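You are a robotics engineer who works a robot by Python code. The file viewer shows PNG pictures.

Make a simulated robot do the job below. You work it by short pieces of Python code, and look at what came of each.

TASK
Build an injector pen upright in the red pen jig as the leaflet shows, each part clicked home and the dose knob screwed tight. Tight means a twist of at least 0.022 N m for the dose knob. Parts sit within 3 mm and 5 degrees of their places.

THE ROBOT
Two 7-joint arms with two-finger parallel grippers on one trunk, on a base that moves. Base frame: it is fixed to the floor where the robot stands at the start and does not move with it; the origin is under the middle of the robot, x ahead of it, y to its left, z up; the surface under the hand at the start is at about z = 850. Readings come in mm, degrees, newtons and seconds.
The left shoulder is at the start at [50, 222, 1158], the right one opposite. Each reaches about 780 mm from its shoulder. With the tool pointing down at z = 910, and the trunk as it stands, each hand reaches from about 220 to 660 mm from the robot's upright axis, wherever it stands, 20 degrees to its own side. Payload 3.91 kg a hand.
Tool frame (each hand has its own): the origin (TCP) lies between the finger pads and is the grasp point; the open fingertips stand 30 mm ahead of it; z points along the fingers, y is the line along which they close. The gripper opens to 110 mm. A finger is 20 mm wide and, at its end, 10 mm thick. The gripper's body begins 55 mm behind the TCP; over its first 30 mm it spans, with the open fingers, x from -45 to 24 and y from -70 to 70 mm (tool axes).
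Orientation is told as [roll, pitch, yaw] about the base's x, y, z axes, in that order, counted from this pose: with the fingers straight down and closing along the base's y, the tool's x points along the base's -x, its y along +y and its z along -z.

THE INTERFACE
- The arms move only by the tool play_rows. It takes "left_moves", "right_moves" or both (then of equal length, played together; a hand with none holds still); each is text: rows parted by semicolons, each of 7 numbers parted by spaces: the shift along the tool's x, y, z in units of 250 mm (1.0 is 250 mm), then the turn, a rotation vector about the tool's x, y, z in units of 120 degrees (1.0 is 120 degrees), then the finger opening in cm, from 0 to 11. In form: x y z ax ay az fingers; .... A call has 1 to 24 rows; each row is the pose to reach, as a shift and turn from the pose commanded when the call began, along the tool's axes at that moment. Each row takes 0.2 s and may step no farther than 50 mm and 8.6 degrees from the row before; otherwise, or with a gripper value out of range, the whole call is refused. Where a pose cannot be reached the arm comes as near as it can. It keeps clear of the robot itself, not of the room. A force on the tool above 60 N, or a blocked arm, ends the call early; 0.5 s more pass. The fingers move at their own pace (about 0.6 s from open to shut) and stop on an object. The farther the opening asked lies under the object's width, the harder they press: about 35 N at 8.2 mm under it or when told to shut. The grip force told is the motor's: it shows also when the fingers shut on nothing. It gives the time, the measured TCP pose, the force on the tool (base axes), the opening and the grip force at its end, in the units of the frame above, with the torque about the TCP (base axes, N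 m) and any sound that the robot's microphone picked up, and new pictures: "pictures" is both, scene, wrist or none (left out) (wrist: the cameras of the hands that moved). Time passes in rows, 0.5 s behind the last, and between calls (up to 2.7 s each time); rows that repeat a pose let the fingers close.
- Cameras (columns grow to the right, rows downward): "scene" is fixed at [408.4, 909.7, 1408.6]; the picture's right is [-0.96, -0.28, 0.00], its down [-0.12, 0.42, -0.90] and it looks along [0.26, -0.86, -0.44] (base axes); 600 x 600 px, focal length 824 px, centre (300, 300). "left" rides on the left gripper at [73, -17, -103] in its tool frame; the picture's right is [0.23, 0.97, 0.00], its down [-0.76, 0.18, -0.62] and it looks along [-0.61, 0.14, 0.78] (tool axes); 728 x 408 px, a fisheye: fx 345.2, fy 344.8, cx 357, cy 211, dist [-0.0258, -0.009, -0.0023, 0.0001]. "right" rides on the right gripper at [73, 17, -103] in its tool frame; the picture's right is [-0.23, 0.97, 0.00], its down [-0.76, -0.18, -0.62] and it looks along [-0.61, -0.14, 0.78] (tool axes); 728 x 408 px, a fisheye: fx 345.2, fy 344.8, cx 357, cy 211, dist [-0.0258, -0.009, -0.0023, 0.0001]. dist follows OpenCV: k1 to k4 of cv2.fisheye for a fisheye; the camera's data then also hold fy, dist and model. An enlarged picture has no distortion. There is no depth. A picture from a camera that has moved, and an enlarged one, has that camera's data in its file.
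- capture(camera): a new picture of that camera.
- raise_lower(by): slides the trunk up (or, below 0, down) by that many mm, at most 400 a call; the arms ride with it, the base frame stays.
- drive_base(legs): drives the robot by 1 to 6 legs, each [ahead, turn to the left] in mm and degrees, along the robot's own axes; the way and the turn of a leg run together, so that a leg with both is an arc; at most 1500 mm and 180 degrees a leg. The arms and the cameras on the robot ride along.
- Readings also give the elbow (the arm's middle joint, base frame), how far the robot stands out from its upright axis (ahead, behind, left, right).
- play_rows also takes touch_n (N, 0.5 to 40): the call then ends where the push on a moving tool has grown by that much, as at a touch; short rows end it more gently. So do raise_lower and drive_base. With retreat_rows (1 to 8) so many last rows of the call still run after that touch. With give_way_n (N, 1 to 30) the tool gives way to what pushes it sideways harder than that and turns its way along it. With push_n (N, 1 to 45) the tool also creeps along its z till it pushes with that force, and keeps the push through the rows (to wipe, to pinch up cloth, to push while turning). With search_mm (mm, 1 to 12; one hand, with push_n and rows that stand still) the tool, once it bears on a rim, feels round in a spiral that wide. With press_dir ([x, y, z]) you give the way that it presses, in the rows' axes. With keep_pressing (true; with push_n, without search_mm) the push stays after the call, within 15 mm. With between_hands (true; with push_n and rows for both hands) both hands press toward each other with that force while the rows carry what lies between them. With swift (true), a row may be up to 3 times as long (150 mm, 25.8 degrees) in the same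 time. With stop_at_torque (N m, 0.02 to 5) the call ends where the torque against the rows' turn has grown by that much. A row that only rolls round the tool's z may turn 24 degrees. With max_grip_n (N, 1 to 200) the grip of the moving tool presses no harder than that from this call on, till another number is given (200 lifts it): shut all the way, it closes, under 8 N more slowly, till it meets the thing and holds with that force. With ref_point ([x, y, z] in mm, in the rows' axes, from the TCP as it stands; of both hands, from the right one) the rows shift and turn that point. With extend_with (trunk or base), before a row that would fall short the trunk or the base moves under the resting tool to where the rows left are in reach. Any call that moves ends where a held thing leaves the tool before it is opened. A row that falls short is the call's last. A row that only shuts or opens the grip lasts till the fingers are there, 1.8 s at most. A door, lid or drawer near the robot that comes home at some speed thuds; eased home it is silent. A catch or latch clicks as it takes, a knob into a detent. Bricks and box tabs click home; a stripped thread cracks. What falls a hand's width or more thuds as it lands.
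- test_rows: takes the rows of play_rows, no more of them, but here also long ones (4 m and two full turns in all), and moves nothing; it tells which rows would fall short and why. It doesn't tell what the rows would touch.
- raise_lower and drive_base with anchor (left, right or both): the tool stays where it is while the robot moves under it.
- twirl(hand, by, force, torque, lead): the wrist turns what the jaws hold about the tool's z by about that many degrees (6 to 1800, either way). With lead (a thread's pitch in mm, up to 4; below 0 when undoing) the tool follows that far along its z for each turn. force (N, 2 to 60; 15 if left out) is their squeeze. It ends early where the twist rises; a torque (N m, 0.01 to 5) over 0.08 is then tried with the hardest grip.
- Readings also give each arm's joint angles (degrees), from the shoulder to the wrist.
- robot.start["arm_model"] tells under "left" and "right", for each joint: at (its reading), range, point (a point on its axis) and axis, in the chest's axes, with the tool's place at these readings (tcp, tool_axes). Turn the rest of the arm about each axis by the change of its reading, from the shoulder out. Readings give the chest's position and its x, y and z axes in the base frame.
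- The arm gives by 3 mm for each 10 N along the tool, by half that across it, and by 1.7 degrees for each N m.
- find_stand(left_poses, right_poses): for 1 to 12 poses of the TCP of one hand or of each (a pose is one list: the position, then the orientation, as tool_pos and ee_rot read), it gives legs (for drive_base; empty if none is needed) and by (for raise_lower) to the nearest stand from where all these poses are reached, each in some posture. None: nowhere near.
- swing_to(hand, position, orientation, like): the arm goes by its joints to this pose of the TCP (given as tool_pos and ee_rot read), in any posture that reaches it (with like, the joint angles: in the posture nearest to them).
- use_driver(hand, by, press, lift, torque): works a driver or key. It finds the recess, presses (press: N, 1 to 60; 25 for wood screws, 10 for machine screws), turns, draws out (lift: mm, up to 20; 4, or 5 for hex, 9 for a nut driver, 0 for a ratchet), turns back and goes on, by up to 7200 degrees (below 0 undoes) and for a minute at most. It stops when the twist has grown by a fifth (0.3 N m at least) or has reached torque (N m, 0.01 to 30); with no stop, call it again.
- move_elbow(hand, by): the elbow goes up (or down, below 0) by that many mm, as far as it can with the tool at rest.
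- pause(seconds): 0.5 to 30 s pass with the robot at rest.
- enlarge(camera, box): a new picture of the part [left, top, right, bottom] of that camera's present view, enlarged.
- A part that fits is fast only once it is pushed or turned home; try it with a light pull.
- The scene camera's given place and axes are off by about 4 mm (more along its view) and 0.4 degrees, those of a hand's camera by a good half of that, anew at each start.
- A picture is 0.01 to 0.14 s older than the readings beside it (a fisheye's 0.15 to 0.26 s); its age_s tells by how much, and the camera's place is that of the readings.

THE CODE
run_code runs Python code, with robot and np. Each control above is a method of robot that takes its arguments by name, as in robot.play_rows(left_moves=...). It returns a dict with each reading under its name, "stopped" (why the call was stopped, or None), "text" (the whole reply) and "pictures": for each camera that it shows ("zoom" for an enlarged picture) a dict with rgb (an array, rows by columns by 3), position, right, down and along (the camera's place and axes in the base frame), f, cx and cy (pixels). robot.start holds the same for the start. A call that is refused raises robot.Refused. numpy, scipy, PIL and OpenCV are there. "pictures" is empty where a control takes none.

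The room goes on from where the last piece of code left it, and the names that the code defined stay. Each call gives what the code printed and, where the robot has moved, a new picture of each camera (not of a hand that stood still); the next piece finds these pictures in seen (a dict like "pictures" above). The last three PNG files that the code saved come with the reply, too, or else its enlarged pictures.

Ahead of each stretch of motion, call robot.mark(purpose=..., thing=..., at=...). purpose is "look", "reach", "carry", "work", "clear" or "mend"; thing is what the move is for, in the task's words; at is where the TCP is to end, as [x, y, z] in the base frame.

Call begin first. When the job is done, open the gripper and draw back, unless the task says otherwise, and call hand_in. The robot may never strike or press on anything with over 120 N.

Request:
begin()

```text
The code runs in /workdir/runs/start0.
clock: 0.0
left_tool_pos: [403.7, 2.8, 1129.5]
left_ee_rot: [0.0, -0.1, -0.1]
left_force: [0.3, 0.6, -0.4]
left_moment: [-0.02, 0.02, 0.01]
left_grip_width: 110.1
left_finger_force: 0.0
left_joint angles: [108.5, 13.6, -82.2, 88.7, -72.0, 102.1, -101.7]
left_elbow: [327.0, 274.6, 1254.1]
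right_tool_pos: [263.8, -304.6, 1150.6]
right_ee_rot: [-0.1, 0.0, -0.1]
right_force: [0.1, 0.2, -0.9]
right_moment: [0.0, 0.0, -0.01]
right_grip_width: 109.8
right_finger_force: 0.0
right_joint angles: [3.8, 110.3, 29.7, 127.9, -52.8, 101.4, -133.3]
right_elbow: [59.3, -496.9, 1271.4]
trunk travel left (down, up): [-400.0, 82.0]
robot x, y, heading: [-3.0, -1.6, -0.1]
stands out: [448.0, 293.0, 332.0, 570.0]
chest position: [-2.2, -0.6, 1156.4]
chest axes: [[1.0, 0.0, 0.0], [0.0, 1.0, 0.0], [0.0, 0.0, 1.0]]
at 0 s; pictures: scene, right, left
```

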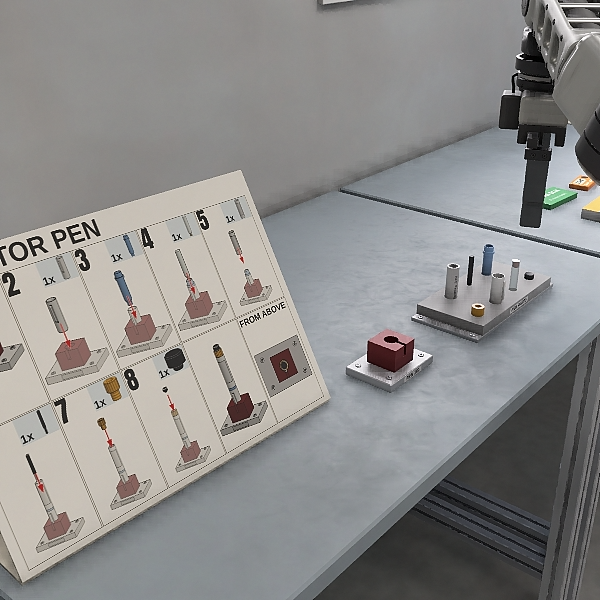

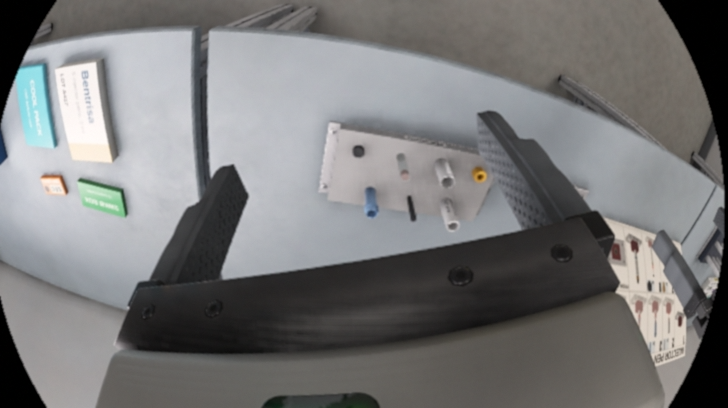

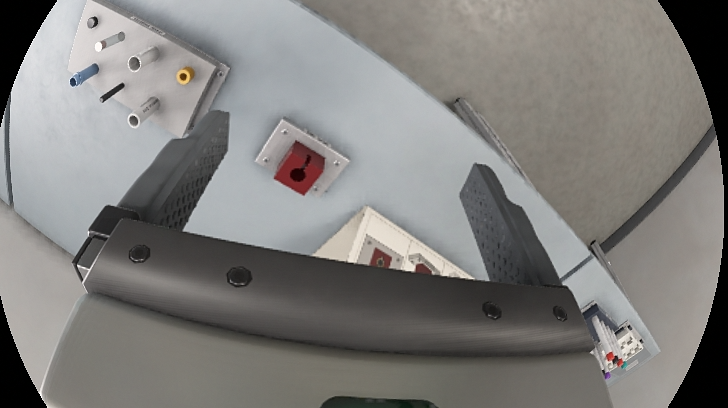

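```python
from PIL import Image
import json
def save(p,name):
    Image.fromarray(p['rgb']).save(name)
r=robot.enlarge(camera='scene',box=[0,160,340,500]); print(r['text']); save(r['pictures']['zoom'],'a.png')
r=robot.enlarge(camera='scene',box=[0,370,230,600]); save(r['pictures']['zoom'],'b.png')
r=robot.enlarge(camera='scene',box=[410,220,560,370]); save(r['pictures']['zoom'],'c.png')
print({k:v for k,v in r['pictures']['zoom'].items() if k!='rgb'}, r['pictures']['zoom']['rgb'].shape)
print(robot.start.keys())
```

```text
1.76 times; it has an f, cx and cy of its own
{'position': array([ 408.4,  909.7, 1408.6]), 'right': array([-0.9588, -0.284 ,  0.    ]), 'down': array([-0.1247,  0.4208, -0.8985]), 'along': array([ 0.2552, -0.8615, -0.4389]), 'f': 3297.0, 'cx': -440.0, 'cy': 320.0, 'age_s': 0.032} (600, 600, 3)
dict_keys(['stopped', 'text', 'clock', 'left_tool_pos', 'left_ee_rot', 'left_force', 'left_moment', 'left_grip_width', 'left_finger_force', 'left_joint angles', 'left_elbow', 'right_tool_pos', 'right_ee_rot', 'right_force', 'right_moment', 'right_grip_width', 'right_finger_force', 'right_joint angles', 'right_elbow', 'trunk travel left (down, up)', 'robot x, y, heading', 'stands out', 'chest position', 'chest axes', 'pictures', 'arm_model'])
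at 0 s; pictures: a.png, b.png, c.png
```

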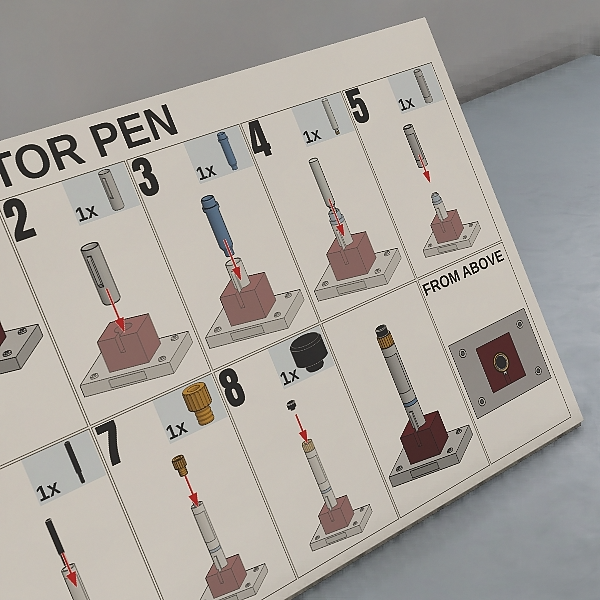

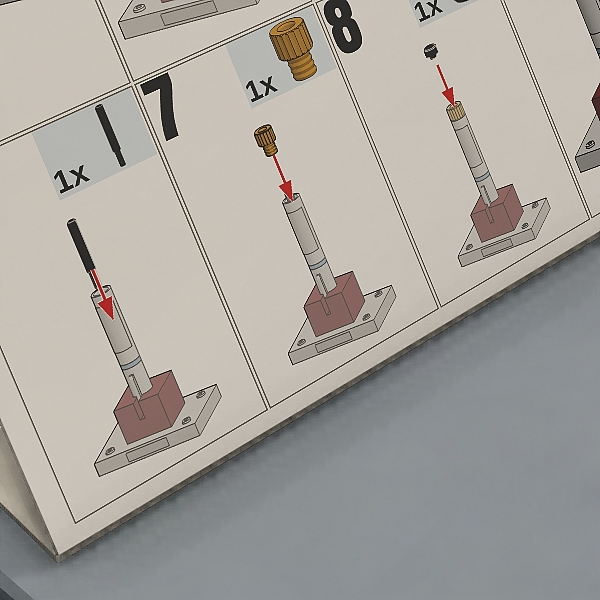

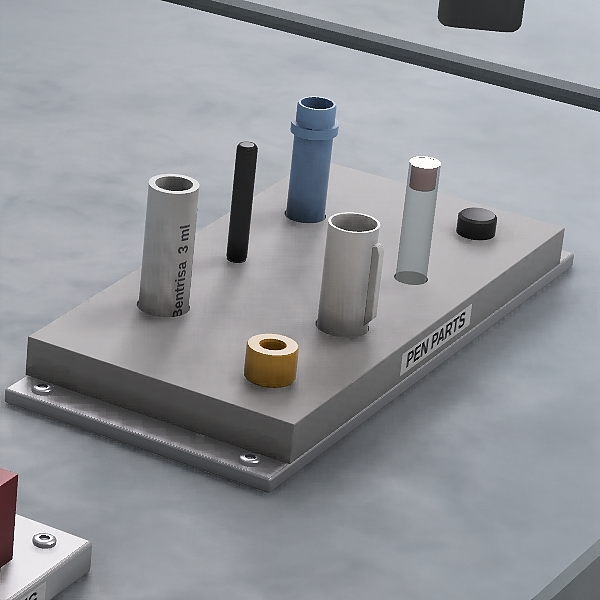

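```python
def zoom(cam,box,name=None):
    r=robot.enlarge(camera=cam,box=box); p=r['pictures']['zoom']
    if name: save(p,name)
    return p
zoom('scene',[0,245,150,395],'a.png')
zoom('scene',[90,215,230,365],'b.png')
zoom('scene',[185,190,305,330],'c.png')
```

```text
at 0 s; pictures: a.png, b.png, c.png
```

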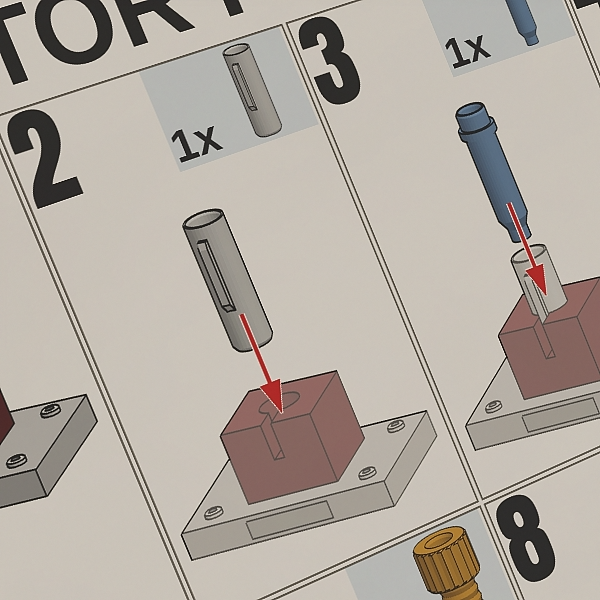

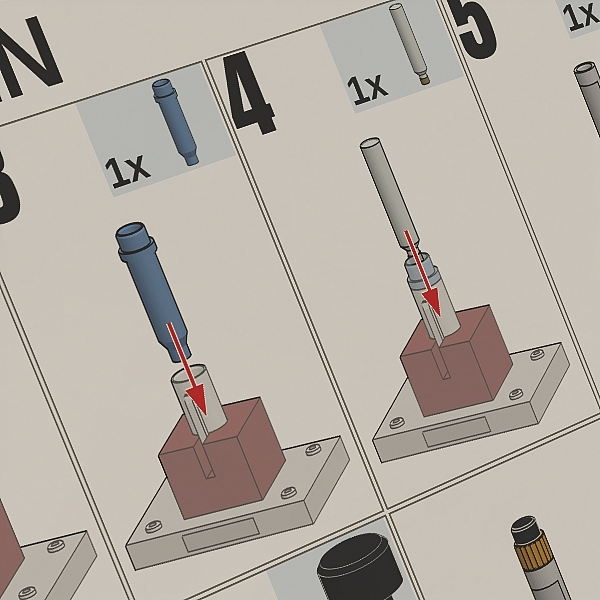

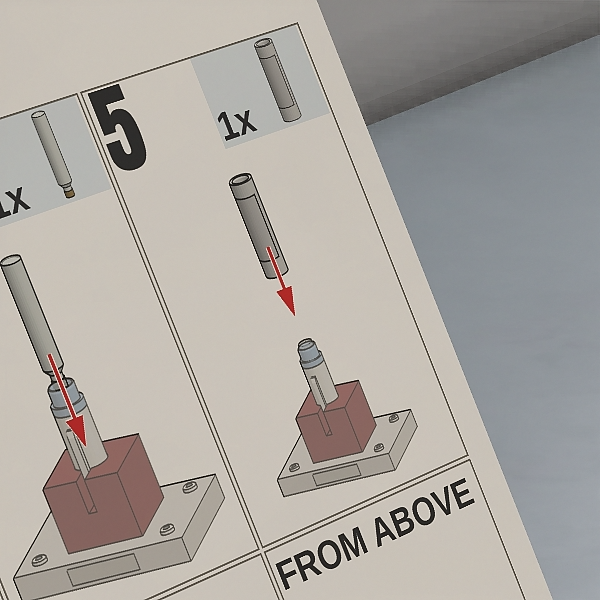

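```python
zoom('scene',[200,310,330,440],'a.png')
zoom('scene',[340,310,440,410],'b.png')
zoom('scene',[140,340,280,480],'c.png')
```

```text
at 0 s; pictures: a.png, b.png, c.png
```

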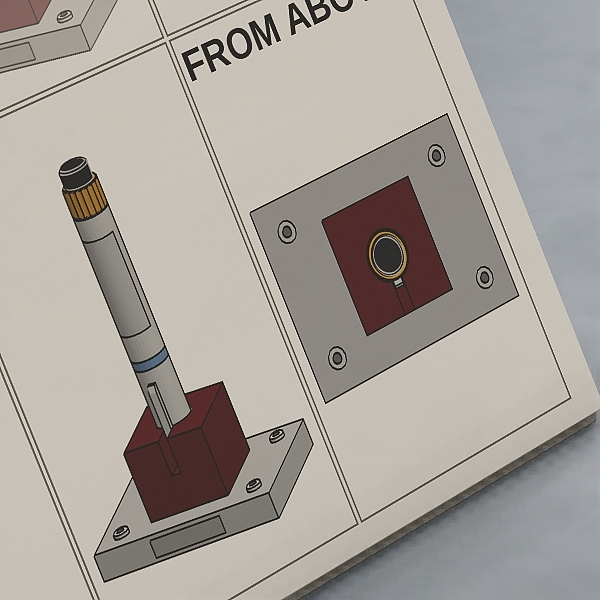

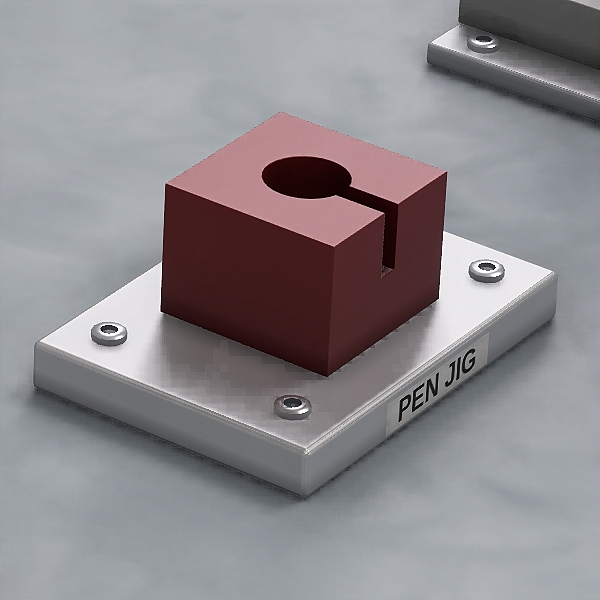

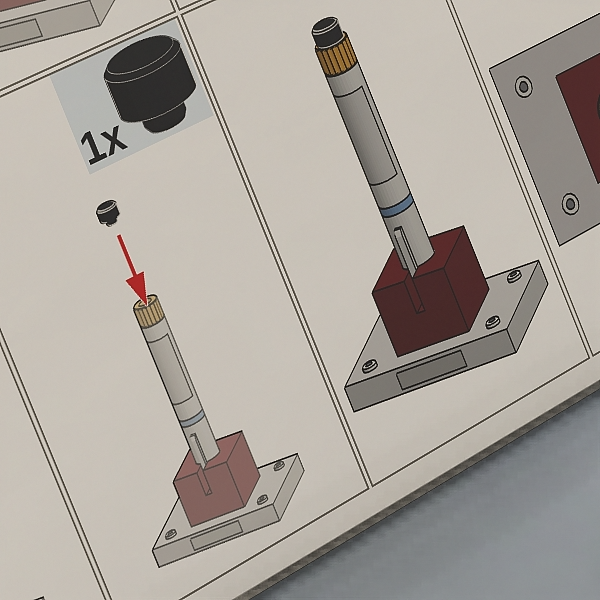

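```python
pLj=zoom('left',[245,105,365,225],'a.png')
pLt=zoom('left',[50,0,240,150],'b.png')
pRt=zoom('right',[310,100,510,260],'c.png')
for p in (pLj,pLt,pRt): print({k:v for k,v in p.items() if k!='rgb'}, p['rgb'].shape)
print(robot.start['arm_model'])
print({k:{a:b for a,b in v.items() if a!='rgb'} for k,v in robot.start['pictures'].items()})
```

```text
{'position': array([ 329.8,  -15. , 1232.8]), 'right': array([-0.2272,  0.9738, -0.0016]), 'down': array([0.7603, 0.1784, 0.6246]), 'along': array([ 0.6085,  0.1407, -0.781 ]), 'f': 1944.4, 'cx': 680.9, 'cy': 645.4, 'age_s': 0.25} (728, 728, 3)
{'position': array([ 329.8,  -15. , 1232.8]), 'right': array([-0.2272,  0.9738, -0.0016]), 'down': array([0.7603, 0.1784, 0.6246]), 'along': array([ 0.6085,  0.1407, -0.781 ]), 'f': 371.9, 'cx': 797.3, 'cy': 797.3, 'age_s': 0.25} (728, 728, 3)
{'position': array([ 193. , -288.4, 1253.9]), 'right': array([2.279e-01, 9.737e-01, 5.000e-04]), 'down': array([ 0.7619, -0.1786,  0.6225]), 'along': array([ 0.6062, -0.1415, -0.7826]), 'f': 1134.7, 'cx': 161.6, 'cy': 481.7, 'age_s': 0.231} (728, 728, 3)
{'left': {'at': [108.48, 13.6, -82.21, 88.74, -71.97, 102.06, -101.7], 'range': [[-66.0, 170.0], [-23.0, 147.0], [-147.0, 147.0], [2.0, 144.0], [-164.0, 164.0], [-115.0, 115.0], [-172.0, 172.0]], 'point': [[50.0, 157.8, 0.0], [50.0, 222.2, 0.0], [132.3, 243.2, 27.5], [327.9, 272.9, 95.8], [364.5, 189.8, 121.1], [403.3, 2.3, 162.1], [403.4, 2.3, 107.1]], 'axis': [[0.0, -1.0, 0.0], [-0.317, 0.0, 0.9484], [-0.9218, -0.2351, -0.3082], [0.3443, -0.1318, -0.9296], [-0.1982, 0.9576, -0.2091], [0.9792, 0.2028, 0.0009], [-0.001, 0.0, 1.0]], 'slides': [False, False, False, False, False, False, False], 'tcp': [403.5, 2.3, -27.9], 'tool_axes': [[-1.0, -0.0001, -0.001], [-0.0001, 1.0, 0.0], [0.001, 0.0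, -1.0]]}, 'right': {'at': [3.76, 110.31, 29.7, 127.95, -52.76, 101.37, -133.32], 'range': [[-66.0, 170.0], [-23.0, 147.0], [-147.0, 147.0], [2.0, 144.0], [-164.0, 164.0], [-115.0, 115.0], [-172.0, 172.0]], 'point': [[50.0, -157.8, 0.0], [50.0, -222.2, 0.0], [48.0, -306.0, 30.9], [60.0, -497.9, 113.5], [131.9, -444.9, 143.5], [263.8, -305.4, 182.2], [263.9, -305.4, 127.2]], 'axis': [[0.0, -1.0, 0.0], [-0.9978, 0.0, -0.0656], [-0.0228, -0.9379, 0.3463], [-0.5478, 0.3014, 0.7804], [0.6735, 0.7123, 0.1976], [-0.7266, 0.687, -0.0001], [0.0004, 0.0003, -1.0]], 'slides': [False, False, False, False, False, False, False], 'tcp': [263.9, -305.4, -7.8], 'tool_axes': [[-1.0, 0.0013, -0.0004], [0.0013, 1.0, 0.0003], [0.0004, 0.0003, -1.0]]}}
{'scene': {'position': array([ 408.4,  909.7, 1408.6]), 'right': array([-0.9588, -0.284 ,  0.    ]), 'down': array([-0.1247,  0.4208, -0.8985]), 'along': array([ 0.2552, -0.8615, -0.4389]), 'f': 824.2, 'cx': 300.0, 'cy': 300.0, 'age_s': 0.032}, 'right': {'position': array([ 193. , -288.4, 1253.9]), 'right': array([2.279e-01, 9.737e-01, 5.000e-04]), 'down': array([ 0.7619, -0.1786,  0.6225]), 'along': array([ 0.6062, -0.1415, -0.7826]), 'f': 345.2, 'cx': 357.0, 'cy': 211.0, 'fy': 344.8, 'dist': array([-0.0258, -0.009 , -0.0023,  0.0001]), 'model': 'fisheye', 'age_s': 0.231}, 'left': {'position': array([ 329.8,  -15. , 1232.8]), 'right': array([-0.2272,  0.9738, -0.0016]), 'down': array([0.7603, 0.1784, 0.6246]), 'along': array([ 0.6085,  0.1407, -0.781 ]), 'f': 345.2, 'cx': 357.0, 'cy': 211.0, 'fy': 344.8, 'dist': array([-0.0258, -0.009 , -0.0023,  0.0001]), 'model': 'fisheye', 'age_s': 0.25}}
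at 0 s; pictures: a.png, b.png, c.png
```

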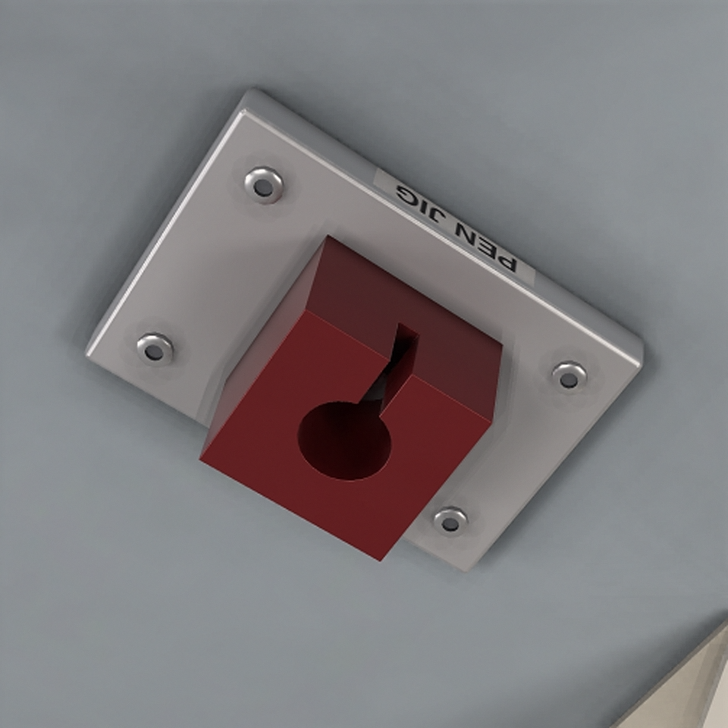

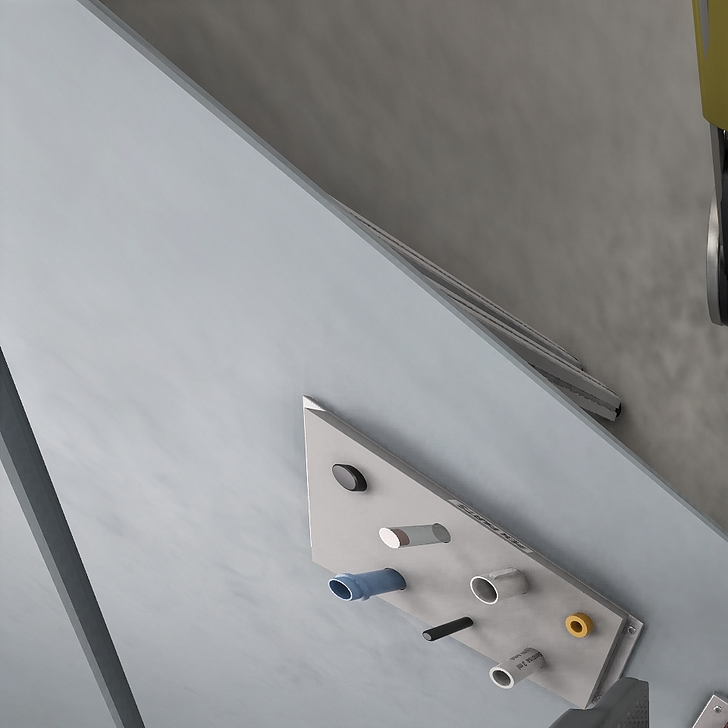

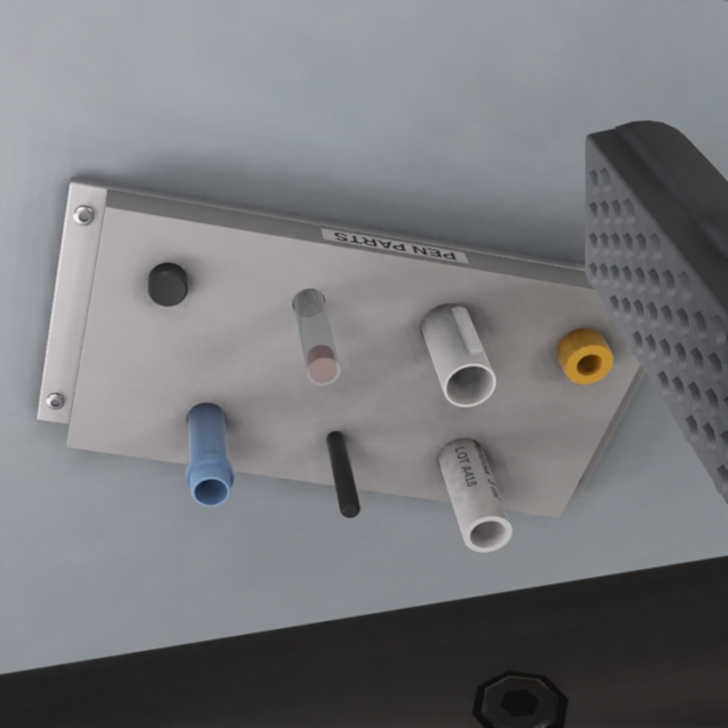

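```python
import cv2
def ray(p,u,v):
    if 'dist' in p:
        K=np.array([[p['f'],0,p['cx']],[0,p['fy'],p['cy']],[0,0,1]])
        x,y=cv2.fisheye.undistortPoints(np.array([[[u,v]]],float),K,np.array(p['dist'],float))[0,0]
    else:
        x=(u-p['cx'])/p['f']; y=(v-p['cy'])/p['f']
    d=np.array(p['along'])+x*np.array(p['right'])+y*np.array(p['down'])
    return np.array(p['position'],float), d/np.linalg.norm(d)
def proj(p,X):
    X=np.array(X,float); d=X-np.array(p['position'])
    c=np.array([d@p['right'],d@p['down'],d@p['along']])
    if 'dist' in p:
        r=np.hypot(c[0],c[1]); th=np.arctan2(r,c[2]); k=p['dist']
        td=th*(1+k[0]*th**2+k[1]*th**4+k[2]*th**6+k[3]*th**8)
        return np.array([p['cx']+p['f']*td*c[0]/r, p['cy']+p['fy']*td*c[1]/r])
    return np.array([p['cx']+p['f']*c[0]/c[2], p['cy']+p['f']*c[1]/c[2]])
def tri(obs):
    A=np.zeros((3,3));b=np.zeros(3);R=[ray(*o) for o in obs]
    for o,d in R:
        M=np.eye(3)-np.outer(d,d);A+=M;b+=M@o
    X=np.linalg.solve(A,b)
    return X,[round(float(np.linalg.norm((np.eye(3)-np.outer(d,d))@(X-o))),2) for o,d in R]
def onz(p,u,v,z):
    o,d=ray(p,u,v); return o+d*(z-o[2])/d[2]
pSt=zoom('scene',[435,235,540,340],'a.png')
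pLt=zoom('left',[100,45,205,135],'b.png')
pRt=zoom('right',[345,125,500,245],'c.png')
pSj=zoom('scene',[340,310,440,410])
for p in (pSt,pLt,pRt): print({k:v for k,v in p.items() if k!='rgb'}, p['rgb'].shape)
```

```text
{'position': array([ 408.4,  909.7, 1408.6]), 'right': array([-0.9588, -0.284 ,  0.    ]), 'down': array([-0.1247,  0.4208, -0.8985]), 'along': array([ 0.2552, -0.8615, -0.4389]), 'f': 4710.0, 'cx': -771.4, 'cy': 371.4, 'age_s': 0.032} (600, 600, 3)
{'position': array([ 329.8,  -15. , 1232.8]), 'right': array([-0.2272,  0.9738, -0.0016]), 'down': array([0.7603, 0.1784, 0.6246]), 'along': array([ 0.6085,  0.1407, -0.781 ]), 'f': 1207.0, 'cx': 1311.9, 'cy': 934.1, 'age_s': 0.25} (728, 728, 3)
{'position': array([ 193. , -288.4, 1253.9]), 'right': array([2.279e-01, 9.737e-01, 5.000e-04]), 'down': array([ 0.7619, -0.1786,  0.6225]), 'along': array([ 0.6062, -0.1415, -0.7826]), 'f': 1488.1, 'cx': 53.0, 'cy': 488.5, 'age_s': 0.231} (728, 728, 3)
at 0 s; pictures: a.png, b.png, c.png
```

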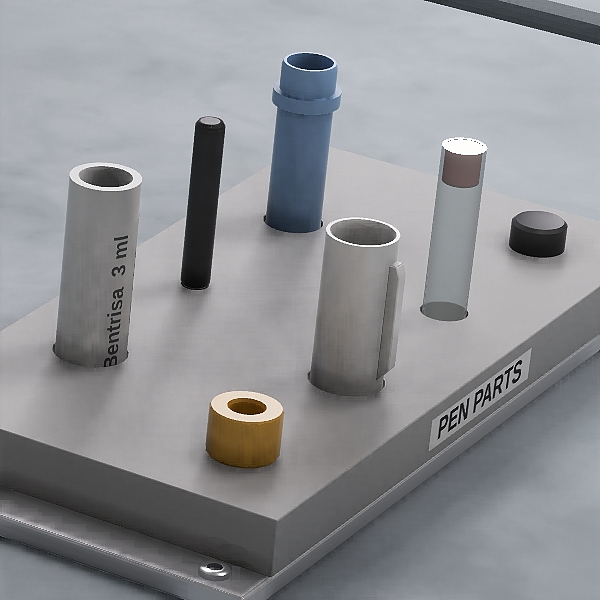

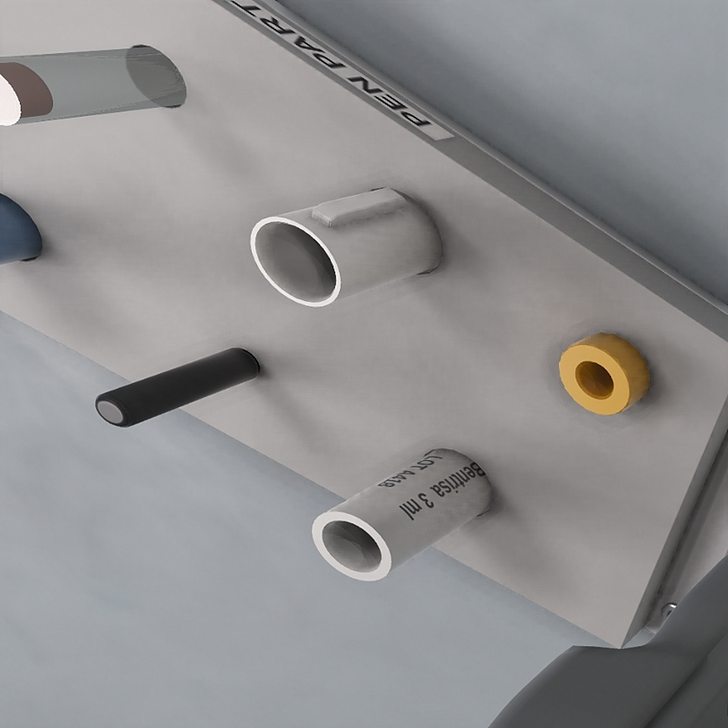

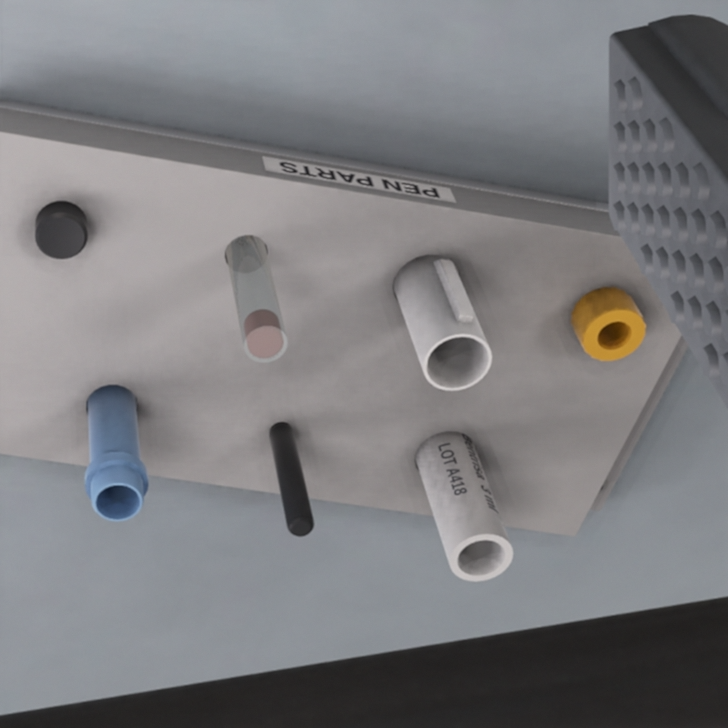

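```python
pLt2=zoom('left',[55,5,135,105],'b.png')
T={}
T['cap']=[(pSt,363,232),(pLt,296,261),(pRt,458,362)]
T['body']=[(pSt,106,176),(pLt,352,546),(pRt,482,558)]
T['knob']=[(pSt,246,406),(pLt,594,380),(pRt,614,336)]
T['rod']=[(pSt,210,121),(pLt,110,412),(pRt,301,526)]
T['holder']=[(pSt,309,62),(pRt,118,501)]
T['cart']=[(pSt,464,147),(pRt,265,343)]
T['button']=[(pSt,539,220),(pRt,61,236)]
T['hole']=[(pSj,306,177),(pLj,344,441)]
T['j1']=[(pSj,166,184),(pLj,381,561)]
T['j2']=[(pSj,335,246),(pLj,493,421)]
T['j3']=[(pSj,447,171),(pLj,306,309)]
T['j4']=[(pSj,282,112),(pLj,200,460)]
T['s1']=[(pSj,109,331),(pLj,450,523)]
T['s2']=[(pSj,292,404),(pLj,569,379)]
T['s3']=[(pSj,486,268),(pLj,263,186)]
for k,v in T.items():
    X,e=tri(v); print(k,X.round(1),e)
    if len(v)==3:
        for i,j in((0,1),(0,2),(1,2)): print('    ',i,j,*[np.round(a,1) for a in tri([v[i],v[j]])])
```

```text
cap [ 439.8 -233.7  910.6] [3.19, 4.41, 2.34]
     0 1 [ 441.2 -242.9  903.5] [1.6 1.6]
     0 2 [ 442.1 -231.2  909.3] [0.2 0.2]
     1 2 [ 435.1 -232.5  918.1] [0.5 0.5]
body [ 506.5 -232.6  918.5] [2.88, 4.28, 2.57]
     0 1 [ 508.8 -241.5  912. ] [0.7 0.7]
     0 2 [ 508.5 -230.   917.6] [0.2 0.2]
     1 2 [ 500.5 -231.4  926.1] [0.3 0.3]
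knob [ 462.3 -183.4  881. ] [2.69, 3.98, 2.43]
     0 1 [ 463.5 -189.9  875.3] [1.4 1.4]
     0 2 [ 464.2 -180.7  880.3] [0.1 0.1]
     1 2 [ 457.5 -183.1  888.8] [0.4 0.4]
rod [ 484.5 -283.7  916.1] [3.27, 4.69, 2.49]
     0 1 [ 487.1 -295.8  908.2] [0.8 0.8]
     0 2 [ 486.7 -281.2  914.6] [0.1 0.1]
     1 2 [ 478.5 -281.4  924.1] [0.1 0.1]
holder [ 465.  -332.3  914.2] [0.04, 0.04]
cart [ 420.3 -282.5  914.5] [0.21, 0.21]
button [ 398.1 -333.9  873.9] [0.5, 0.5]
hole [562.9 -34.3 886.8] [0.76, 0.76]
j1 [591.8 -22.5 886.9] [0.49, 0.49]
j2 [550.8  -4.6 887.4] [1.01, 1.01]
j3 [533.6 -45.5 886.8] [0.92, 0.92]
j4 [574.2 -63.4 886.6] [0.35, 0.35]
s1 [600.4  -8.7 856.1] [0.55, 0.55]
s2 [555.6  11.  856.5] [0.95, 0.95]
s3 [525.1 -60.2 855.6] [1.09, 1.09]
at 0 s; pictures: b.png
```

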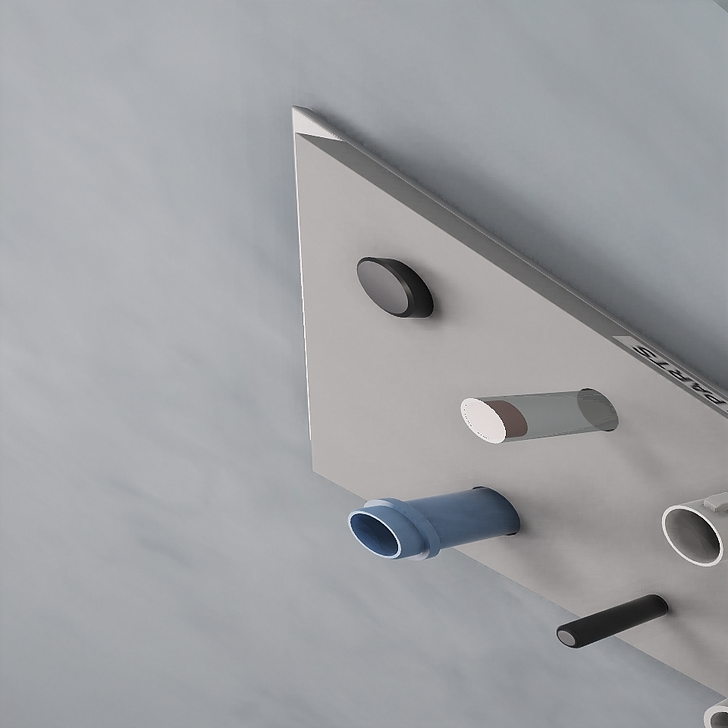

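```python
from scipy.spatial.transform import Rotation as Ro
from scipy.optimize import least_squares
T['holder'].append((pLt2,374,534)); T['cart'].append((pLt2,483,420)); T['button'].append((pLt2,383,287))
def camname(p):
    return 'S' if p['position'][1]>500 else ('L' if p['position'][1]>-100 else 'R')
def adj(p,d):
    q=dict(p); Rr=Ro.from_rotvec(np.radians(d[3:6])).as_matrix()
    q['position']=np.array(p['position'])+d[:3]
    for k in('right','down','along'): q[k]=Rr@np.array(p[k])
    return q
keys=list(T); X0=np.array([tri(T[k])[0] for k in keys])
def res(x):
    D={'S':x[0:6],'L':x[6:12],'R':x[12:18]}; X=x[18:].reshape(-1,3); r=[]
    for k,Xi in zip(keys,X):
        for p,u,v in T[k]:
            r+=list((proj(adj(p,D[camname(p)]),Xi)-[u,v])/1.0)
    r+=list(x[0:3]/3.5)+list(x[3:6]/0.3)+list(x[6:9]/1.8)+list(x[9:12]/0.18)+list(x[12:15]/1.8)+list(x[15:18]/0.18)
    zz=[X[keys.index(k),2] for k in('hole','j1','j2','j3','j4')]; r+=list((np.array(zz)-np.mean(zz))/0.05)
    zz=[X[keys.index(k),2] for k in('s1','s2','s3')]; r+=list((np.array(zz)-np.mean(zz))/0.1)
    return np.array(r)
s=least_squares(res,np.r_[np.zeros(18),X0.ravel()])
print(s.cost, s.x[:18].reshape(3,6).round(2))
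P0={k:X for k,X in zip(keys,s.x[18:].reshape(-1,3))}
cov=np.linalg.inv(s.jac.T@s.jac); sd=np.sqrt(np.diag(cov))[18:].reshape(-1,3)
for i,k in enumerate(keys): print(k,P0[k].round(1),sd[i].round(1))
print(np.round(s.fun,1))
poses=[[440,-233,935,0,0,-23],[506,-232,940,0,0,-23],[465,-333,940,0,0,-23],[398,-334,900,0,0,-23],[563,-34,930,0,0,-23],[563,-34,1090,0,0,-23]]
print(robot.find_stand(right_poses=poses))
```

```text
6.690052960252023 [[-2.14 -0.72 -0.43 -0.24 -0.17 -0.21]
 [ 1.75  0.38 -0.71  0.19 -0.02  0.04]
 [-1.19 -0.19  0.82 -0.02 -0.   -0.  ]]
cap [ 437.4 -232.2  914.6] [1.6 1.6 2. ]
body [ 503.4 -231.   922.9] [1.7 1.6 2. ]
knob [ 459.8 -182.3  885.5] [1.6 1.6 2.1]
rod [ 481.5 -281.7  920.4] [1.7 1.7 2.1]
holder [ 459.5 -332.   920.5] [1.7 1.9 2.1]
cart [ 415.5 -282.8  920.3] [1.6 1.7 2. ]
button [ 393.5 -333.3  880.2] [1.6 1.9 2.3]
hole [558.4 -32.  894.4] [1.7 1.5 1.9]
j1 [587.  -20.5 894.4] [1.8 1.5 1.9]
j2 [546.8  -3.1 894.4] [1.7 1.5 1.9]
j3 [529.5 -43.  894.4] [1.7 1.5 1.9]
j4 [569.4 -60.4 894.4] [1.8 1.5 1.9]
s1 [595.8  -7.  863.7] [1.8 1.6 2. ]
s2 [551.8  12.4 863.7] [1.7 1.6 2. ]
s3 [521.3 -57.2 863.7] [1.7 1.5 2. ]
[-0.1  0.1 -0.3  0.2  0.2 -0.4  0.1  0.  -0.1  0.3  0.  -0.3 -0.3 -0.1
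 -0.1 -0.3  0.1 -0.1  0.2  0.1  0.4 -0.6 -0.2  1.2  0.6 -0.3 -0.4 -0.2
  0.4  0.6 -0.3 -0.2  0.1 -0.3 -0.  -0.1 -0.1  0.3  0.2  0.2 -0.2 -0.2
  0.4 -0.2  0.1  0.4  0.2 -0.4  0.2  0.3  0.5  0.7 -0.3  0.6 -0.2  0.2
 -0.1 -0.2 -0.9 -0.3  0.2 -1.   0.1 -0.2  0.1  0.1  0.   0.2 -0.1  0.
 -0.1  0.1 -0.  -0.  -0.6 -0.2 -0.1 -0.8 -0.6 -0.7  1.   0.2 -0.4  1.1
 -0.1  0.2 -0.7 -0.1  0.5 -0.1 -0.  -0.  -0.1 -0.1  0.1  0.1  0.1 -0.1
  0.1  0. ]
{'stopped': None, 'text': 'legs: [[0.0, 45.0], [106.1, 0.0], [0.0, -45.0]]\nby: 0.0', 'legs': [[0.0, 45.0], [106.1, 0.0], [0.0, -45.0]], 'by': 0.0, 'pictures': {}}
at 0 s; pictures: scene
```

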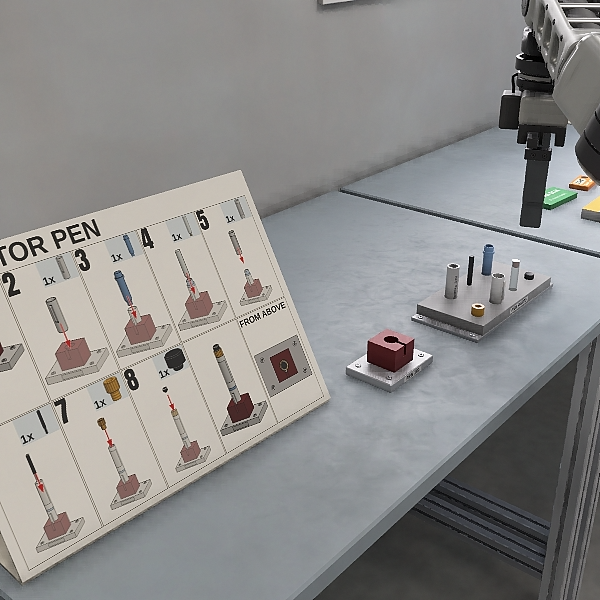

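```python
for p in poses+[[558,-32,930,0,0,-23],[558,-32,980,0,0,-23],[558,-32,1030,0,0,-23],[558,-32,1080,0,0,-23],[558,-32,1080,0,0,0],[558,-32,1080,0,0,20]]:
    print(p,'R',robot.find_stand(right_poses=[p])['text'].replace('\n',' '),'| L',robot.find_stand(left_poses=[p])['text'].replace('\n',' '))
AM=robot.start['arm_model']
def fk(hand,q,chest=np.array([0,0,1158.])):
    m=AM[hand]; R=np.eye(3); t=np.zeros(3); pts=[]
    for i in range(7):
        a=np.array(m['axis'][i]); a=a/np.linalg.norm(a); p=np.array(m['point'][i])
        Ri=Ro.from_rotvec(a*np.radians(q[i]-m['at'][i])).as_matrix()
        pts.append(R@p+t+chest)
        t=R@(p-Ri@p)+t; R=R@Ri
    return R@np.array(m['tcp'])+t+chest, R@np.array(m['tool_axes']).T, np.array(pts)
for h in('left','right'):
    x,R,pts=fk(h,AM[h]['at']); print(x,pts.round(0), np.linalg.norm(pts[3]-pts[1]), np.linalg.norm(pts[5]-pts[3]))
```

```text
[440, -233, 935, 0, 0, -23] R legs: [] by: 0.0 | L legs: [[0.0, -26.6], [167.7, 0.0], [0.0, 26.6]] by: 0.0
[506, -232, 940, 0, 0, -23] R legs: [] by: 0.0 | L legs: [[0.0, -26.6], [167.7, 0.0], [0.0, 11.6]] by: 0.0
[465, -333, 940, 0, 0, -23] R legs: [] by: 0.0 | L legs: [[0.0, -90.0], [150.0, 0.0], [0.0, 60.0]] by: 0.0
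[398, -334, 900, 0, 0, -23] R legs: [] by: 0.0 | L legs: [[0.0, -63.4], [167.7, 0.0], [0.0, 48.4]] by: 0.0
[563, -34, 930, 0, 0, -23] R legs: [[0.0, 45.0], [106.1, 0.0], [0.0, -45.0]] by: 0.0 | L legs: [[150.0, 0.0]] by: 0.0
[563, -34, 1090, 0, 0, -23] R legs: [[0.0, 45.0], [106.1, 0.0], [0.0, -45.0]] by: 0.0 | L legs: [[150.0, 0.0]] by: 0.0
[558, -32, 930, 0, 0, -23] R legs: [[0.0, 45.0], [106.1, 0.0], [0.0, -45.0]] by: 0.0 | L legs: [[0.0, -45.0], [106.1, 0.0], [0.0, 45.0]] by: 0.0
[558, -32, 980, 0, 0, -23] R legs: [[0.0, 45.0], [106.1, 0.0], [0.0, -45.0]] by: 0.0 | L legs: [[0.0, -45.0], [106.1, 0.0], [0.0, 45.0]] by: 0.0
[558, -32, 1030, 0, 0, -23] R legs: [[0.0, 45.0], [106.1, 0.0], [0.0, -45.0]] by: 0.0 | L legs: [[0.0, -45.0], [106.1, 0.0], [0.0, 45.0]] by: 0.0
[558, -32, 1080, 0, 0, -23] R legs: [[0.0, 45.0], [106.1, 0.0], [0.0, -45.0]] by: 0.0 | L legs: [[150.0, 0.0]] by: 0.0
[558, -32, 1080, 0, 0, 0] R legs: [[0.0, 45.0], [106.1, 0.0], [0.0, -45.0]] by: 0.0 | L legs: [[150.0, 0.0]] by: 0.0
[558, -32, 1080, 0, 0, 20] R legs: [[0.0, 45.0], [106.1, 0.0], [0.0, -45.0]] by: 0.0 | L legs: [[150.0, 0.0]] by: 0.0
[ 403.5    2.3 1130.1] [[  50.  158. 1158.]
 [  50.  222. 1158.]
 [ 132.  243. 1186.]
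 [ 328.  273. 1254.]
 [ 364.  190. 1279.]
 [ 403.    2. 1320.]
 [ 403.    2. 1265.]] 298.2893561627702 288.62641944215704
[ 263.9 -305.4 1150.2] [[  50. -158. 1158.]
 [  50. -222. 1158.]
 [  48. -306. 1189.]
 [  60. -498. 1272.]
 [ 132. -445. 1302.]
 [ 264. -305. 1340.]
 [ 264. -305. 1285.]] 298.3165097677297 288.63537551727785
at 0 s; pictures: scene
```

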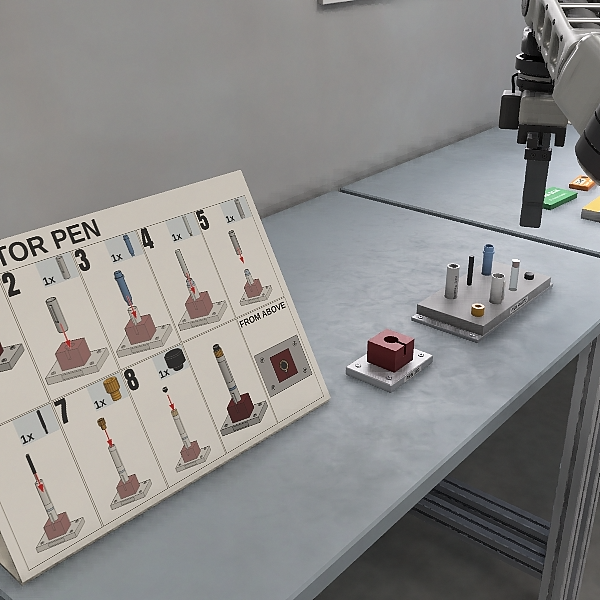

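```python
R0=np.diag([-1.,1.,-1.])
def Rof(rpy): return Ro.from_euler('xyz',rpy,degrees=True).as_matrix()@R0
def rpyof(R): return Ro.from_matrix(R@R0.T).as_euler('xyz',degrees=True)
last=robot.start
CMD={h:(np.array(robot.start[h+'_tool_pos'],float),Rof(robot.start[h+'_ee_rot'])) for h in('left','right')}
def rowtxt(base,poses):
    x0,Rb=base; out=[]
    for x,R,g in poses:
        d=Rb.T@(np.array(x)-x0)/250; a=np.degrees(Ro.from_matrix(Rb.T@R).as_rotvec())/120
        out.append(' '.join('%.5f'%v for v in list(d)+list(a))+' %.3f'%(g/10))
    return '; '.join(out)
def tst(hand,pl):
    return robot.test_rows(**{hand+'_moves':rowtxt(CMD[hand],[(p[:3],Rof(p[3:6]),40) for p in pl])})['text']
print(tst('right',[[437,-232,990,0,0,-23],[437,-232,930,0,0,-23],[437,-232,1000,0,0,-23],[558,-32,1000,0,0,-23],[558,-32,925,0,0,-23]]))
print(tst('right',[[437,-232,1080,0,0,-23],[558,-32,1080,0,0,-23],[558,-32,1030,0,0,-23]]))
print(tst('right',[[437,-232,1000,0,0,-23],[558,-32,1000,0,0,-23],[578,-24,1000,0,0,-23],[598,-16,1000,0,0,-23]]))
S0=robot.start['pictures']['scene']; dS=s.x[0:6]; dL=s.x[6:12]; dR=s.x[12:18]
Sa=adj(S0,dS)
for n,(u,v) in dict(edge1=(312,599),edge2=(599,322),leafR=(330,400),leafL=(22,582)).items(): print(n,onz(Sa,u,v,850).round(0))
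print(tri([(Sa,330,400),(adj(robot.start['pictures']['left'],dL),364,206)]))
```

```text
right hand would fall short: row 4, 5 (row 4: joint 1, 2 at its end (1 is at the shoulder); short by 150.0 mm and 0.0 degrees; another posture of the arm reaches the last pose; with extend_with the robot looks for a place from which the rows are in reach)
right hand would fall short: row 2, 3 (row 2: joint 1, 2 at its end (1 is at the shoulder); short by 143.0 mm and 0.0 degrees; another posture of the arm reaches the last pose; with extend_with the robot looks for a place from which the rows are in reach)
right hand would fall short: row 2, 3, 4 (row 2: joint 1, 2 at its end (1 is at the shoulder); short by 150.0 mm and 0.0 degrees; another posture of the arm reaches the last pose; with extend_with the robot looks for a place from which the rows are in reach)
edge1 [550. 383. 850.]
edge2 [ 287. -252.  850.]
leafR [615.  64. 850.]
leafL [809. 438. 850.]
(array([616.50762104,  63.22474941, 850.64769966]), [1.32, 1.32])
at 0 s; pictures: scene
```

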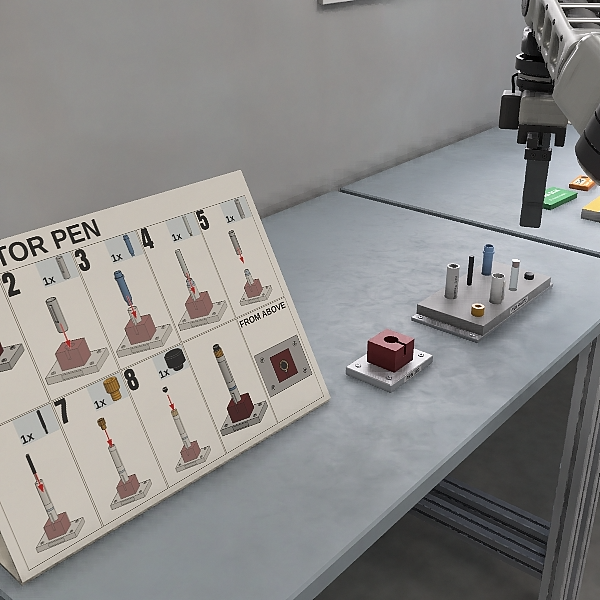

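```python
def ik(hand,x,R,q0,ez=None,w=0.02):
    rg=np.array(AM[hand]['range'])
    def f(q):
        xx,RR,pts=fk(hand,q)
        r=list(xx-x)+list(np.degrees(Ro.from_matrix(RR@R.T).as_rotvec())*5)
        if ez is not None: r.append((pts[3][2]-ez)*0.5)
        return np.r_[r,(q-q0)*w]
    s_=least_squares(f,np.clip(q0,rg[:,0]+.1,rg[:,1]-.1),bounds=(rg[:,0],rg[:,1]))
    return s_.x, np.linalg.norm(s_.fun[:6]), fk(hand,s_.x)[2][3]
rng=np.random.default_rng(0)
def sols(hand,p,ez):
    out=[]
    for i in range(25):
        rg=np.array(AM[hand]['range']); q0=rng.uniform(rg[:,0],rg[:,1])
        q,e,el=ik(hand,np.array(p[:3],float),Rof(p[3:]),q0,ez,w=0.001)
        if e<0.5 and abs(el[2]-ez)<3 and not any(np.abs(q-o).max()<4 for o,_ in out): out.append((q,el))
    return out
for p in([437,-232,1030,0,0,-23],[558,-32,930,0,0,-23],[558,-32,1080,0,0,-23]):
    for ez in(1150,1220,1280):
        for q,el in sols('right',p,ez): print(p[:3],ez,q.round(0),el.round(0))
# leaflet side edge
b=np.array([616.5,63.2,850.]); n=np.array([0.457,0.889,0]); o,d=ray(Sa,243,170); t=((b-o)@n)/(d@n); print(o+t*d)
```

```text
[437, -232, 1030] 1150 [  86.   51.  -73.  104.   91. -104.   76.] [ 252. -442. 1150.]
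[437, -232, 1030] 1150 [  86.   51.  -73.  104.  -89.  104. -104.] [ 252. -442. 1150.]
[437, -232, 1030] 1220 [ 109.   52. -103.  104.  -78.   89. -106.] [ 240. -443. 1220.]
[437, -232, 1030] 1220 [ 109.   52. -103.  104.  102.  -89.   74.] [ 240. -443. 1220.]
[437, -232, 1030] 1280 [ 127.   46. -127.  104.  -67.   76. -110.] [ 231. -425. 1280.]
[437, -232, 1030] 1280 [-53. 134.  53. 104. 113. -76.  70.] [ 231. -425. 1280.]
[437, -232, 1030] 1280 [ 127.   46. -127.  104.  113.  -76.   70.] [ 231. -425. 1280.]
[437, -232, 1030] 1280 [ -53.  134.   53.  104.  -67.   76. -110.] [ 231. -425. 1280.]
[558, -32, 930] 1150 [  89.    5.  -97.   52.  -87.   84. -110.] [ 348. -228. 1150.]
[558, -32, 930] 1150 [ 89.   5. -97.  52.  94. -84.  70.] [ 348. -228. 1150.]
[558, -32, 930] 1220 [ 105.   -3. -135.   52.  -47.   67. -117.] [ 340. -193. 1220.]
[558, -32, 930] 1220 [ 105.   -3. -135.   52.  133.  -67.   63.] [ 340. -193. 1220.]
[558, -32, 1080] 1220 [102.   3. -89.  46.  97. -99.  67.] [ 342. -216. 1220.]
[558, -32, 1080] 1220 [ 102.    3.  -89.   46.  -83.   99. -113.] [ 342. -216. 1220.]
[558, -32, 1080] 1280 [ 117.   -2. -126.   46.  134.  -85.   61.] [ 321. -196. 1280.]
[558, -32, 1080] 1280 [ 116.   -2. -126.   46.  -46.   85. -119.] [ 321. -196. 1280.]
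[ 745.54247423   -3.1356701  1115.29378222]
at 0 s; pictures: none, as the robot has not moved
```

```python
q0=np.array(AM['right']['at'])
for tgt,ez in(([420,-240,1060,0,0,-23],1230),([420,-240,1060,0,0,-23],1270)):
    q1,e,el=ik('right',np.array(tgt[:3],float),Rof(tgt[3:]),np.array([109,52,-103,104,-78,89,-106.]),ez,w=0.001)
    print(q1.round(1),e)
    for t in np.linspace(0,1,9):
        x,R,pts=fk('right',q0+(q1-q0)*t); print('  ',x.round(0),rpyof(R).round(0),pts[3].round(0),pts[5].round(0))
for p in([330,230,1130,0,0,-40],[340,220,1080,0,0,-45],[360,200,1080,0,0,-45]):
    print(p,tst('left',[p]))
```

```text
[ 113.6   54.3 -102.2  106.7  -75.    93.  -105.6] 1.6588049200261123e-06
   [ 264. -305. 1150.] [ 0. -0. -0.] [  60. -498. 1272.] [ 264. -305. 1340.]
   [ 275. -326. 1137.] [  8.  -0. -10.] [  47. -511. 1233.] [ 270. -352. 1325.]
   [ 291. -333. 1118.] [ 15.   2. -16.] [  51. -518. 1195.] [ 282. -382. 1301.]
   [ 311. -325. 1098.] [ 20.   5. -19.] [  71. -520. 1164.] [ 304. -392. 1275.]
   [ 335. -305. 1081.] [ 22.   8. -20.] [ 103. -516. 1145.] [ 333. -381. 1255.]
   [ 358. -278. 1068.] [ 21.   9. -19.] [ 140. -506. 1142.] [ 363. -353. 1243.]
   [ 380. -253. 1060.] [ 17.   9. -19.] [ 178. -492. 1157.] [ 389. -314. 1240.]
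   [ 400. -238. 1056.] [  9.   6. -20.] [ 208. -474. 1187.] [ 408. -273. 1243.]
   [ 420. -240. 1060.] [ -0.  -0. -23.] [ 226. -452. 1230.] [ 420. -240. 1250.]
[ 126.8   51.2 -119.4  106.7  -68.6   84.6 -108.4] 8.352059144643123e-06
   [ 264. -305. 1150.] [ 0. -0. -0.] [  60. -498. 1272.] [ 264. -305. 1340.]
   [ 275. -323. 1135.] [ 10.   0. -10.] [  46. -511. 1231.] [ 270. -355. 1322.]
   [ 292. -324. 1114.] [ 18.   3. -15.] [  52. -519. 1191.] [ 285. -384. 1295.]
   [ 315. -309. 1095.] [ 24.   6. -17.] [  76. -519. 1160.] [ 310. -389. 1267.]
   [ 339. -281. 1079.] [ 27.   9. -16.] [ 112. -514. 1145.] [ 341. -371. 1246.]
   [ 360. -249. 1067.] [ 25.  11. -15.] [ 152. -502. 1150.] [ 372. -335. 1236.]
   [ 379. -225. 1059.] [ 19.  11. -15.] [ 188. -486. 1175.] [ 395. -294. 1235.]
   [ 398. -219. 1054.] [ 10.   7. -18.] [ 211. -466. 1217.] [ 410. -258. 1240.]
   [ 420. -240. 1060.] [ -0.  -0. -23.] [ 216. -443. 1270.] [ 420. -240. 1250.]
[330, 230, 1130, 0, 0, -40] every row is in reach
[340, 220, 1080, 0, 0, -45] every row is in reach
[360, 200, 1080, 0, 0, -45] every row is in reach
at 0 s; pictures: scene
```

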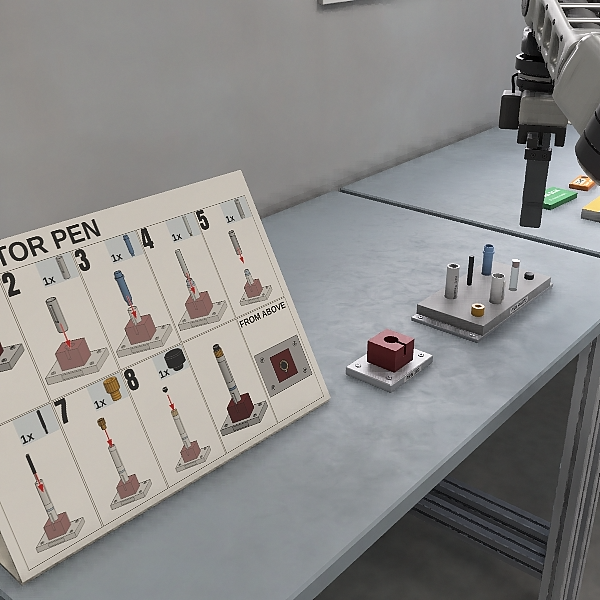

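```python
def zat(cam,pfull,X,half=None,name=None):
    u,v=proj(pfull,X)
    if half is None: half=50 if cam=='scene' else 45
    W,H=(600,600) if cam=='scene' else (728,408)
    u=min(max(u,half),W-half); v=min(max(v,half),H-half)
    return zoom(cam,[int(round(u-half)),int(round(v-half)),int(round(u+half)),int(round(v+half))],name)
SP=robot.start['pictures']
V0={}
for k in('cap','body','knob','rod','holder','cart','button'):
    V0['R',k]=zat('right',adj(SP['right'],dR),P0[k]-[0,0,8],30)
    V0['L',k]=zat('left',adj(SP['left'],dL),P0[k]-[0,0,8],30)
    V0['S',k]=zat('scene',Sa,P0[k]-[0,0,15],30)
V0['L','hole']=zat('left',adj(SP['left'],dL),P0['hole'],32)
V0['S','hole']=zat('scene',Sa,P0['hole'],30)
def mont(ps,name,cols=3,sz=None):
    ims=[p['rgb'] if isinstance(p,dict) else p for p in ps]
    sz=sz or ims[0].shape[0]
    ims=[cv2.resize(i,(sz,sz),interpolation=cv2.INTER_AREA) if i.shape[:2]!=(sz,sz) else i for i in ims]
    while len(ims)%cols: ims.append(np.zeros_like(ims[0]))
    Image.fromarray(np.vstack([np.hstack(ims[i:i+cols]) for i in range(0,len(ims),cols)])).save(name)
p=zoom('right',[600,210,720,380]); Image.fromarray(p['rgb'][::-1,::-1]).save('a.png')
mont([V0['R','cap'],V0['L','cap']],'b.png',2)
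mont([V0['S','cap'],V0['S','body']],'c.png',2)
print(V0['R','cap']['f'],V0['L','cap']['f'],V0['S','cap']['f'])
```

```text
2715.7 1790.7 8242.4
at 0 s; pictures: a.png, b.png, c.png
```

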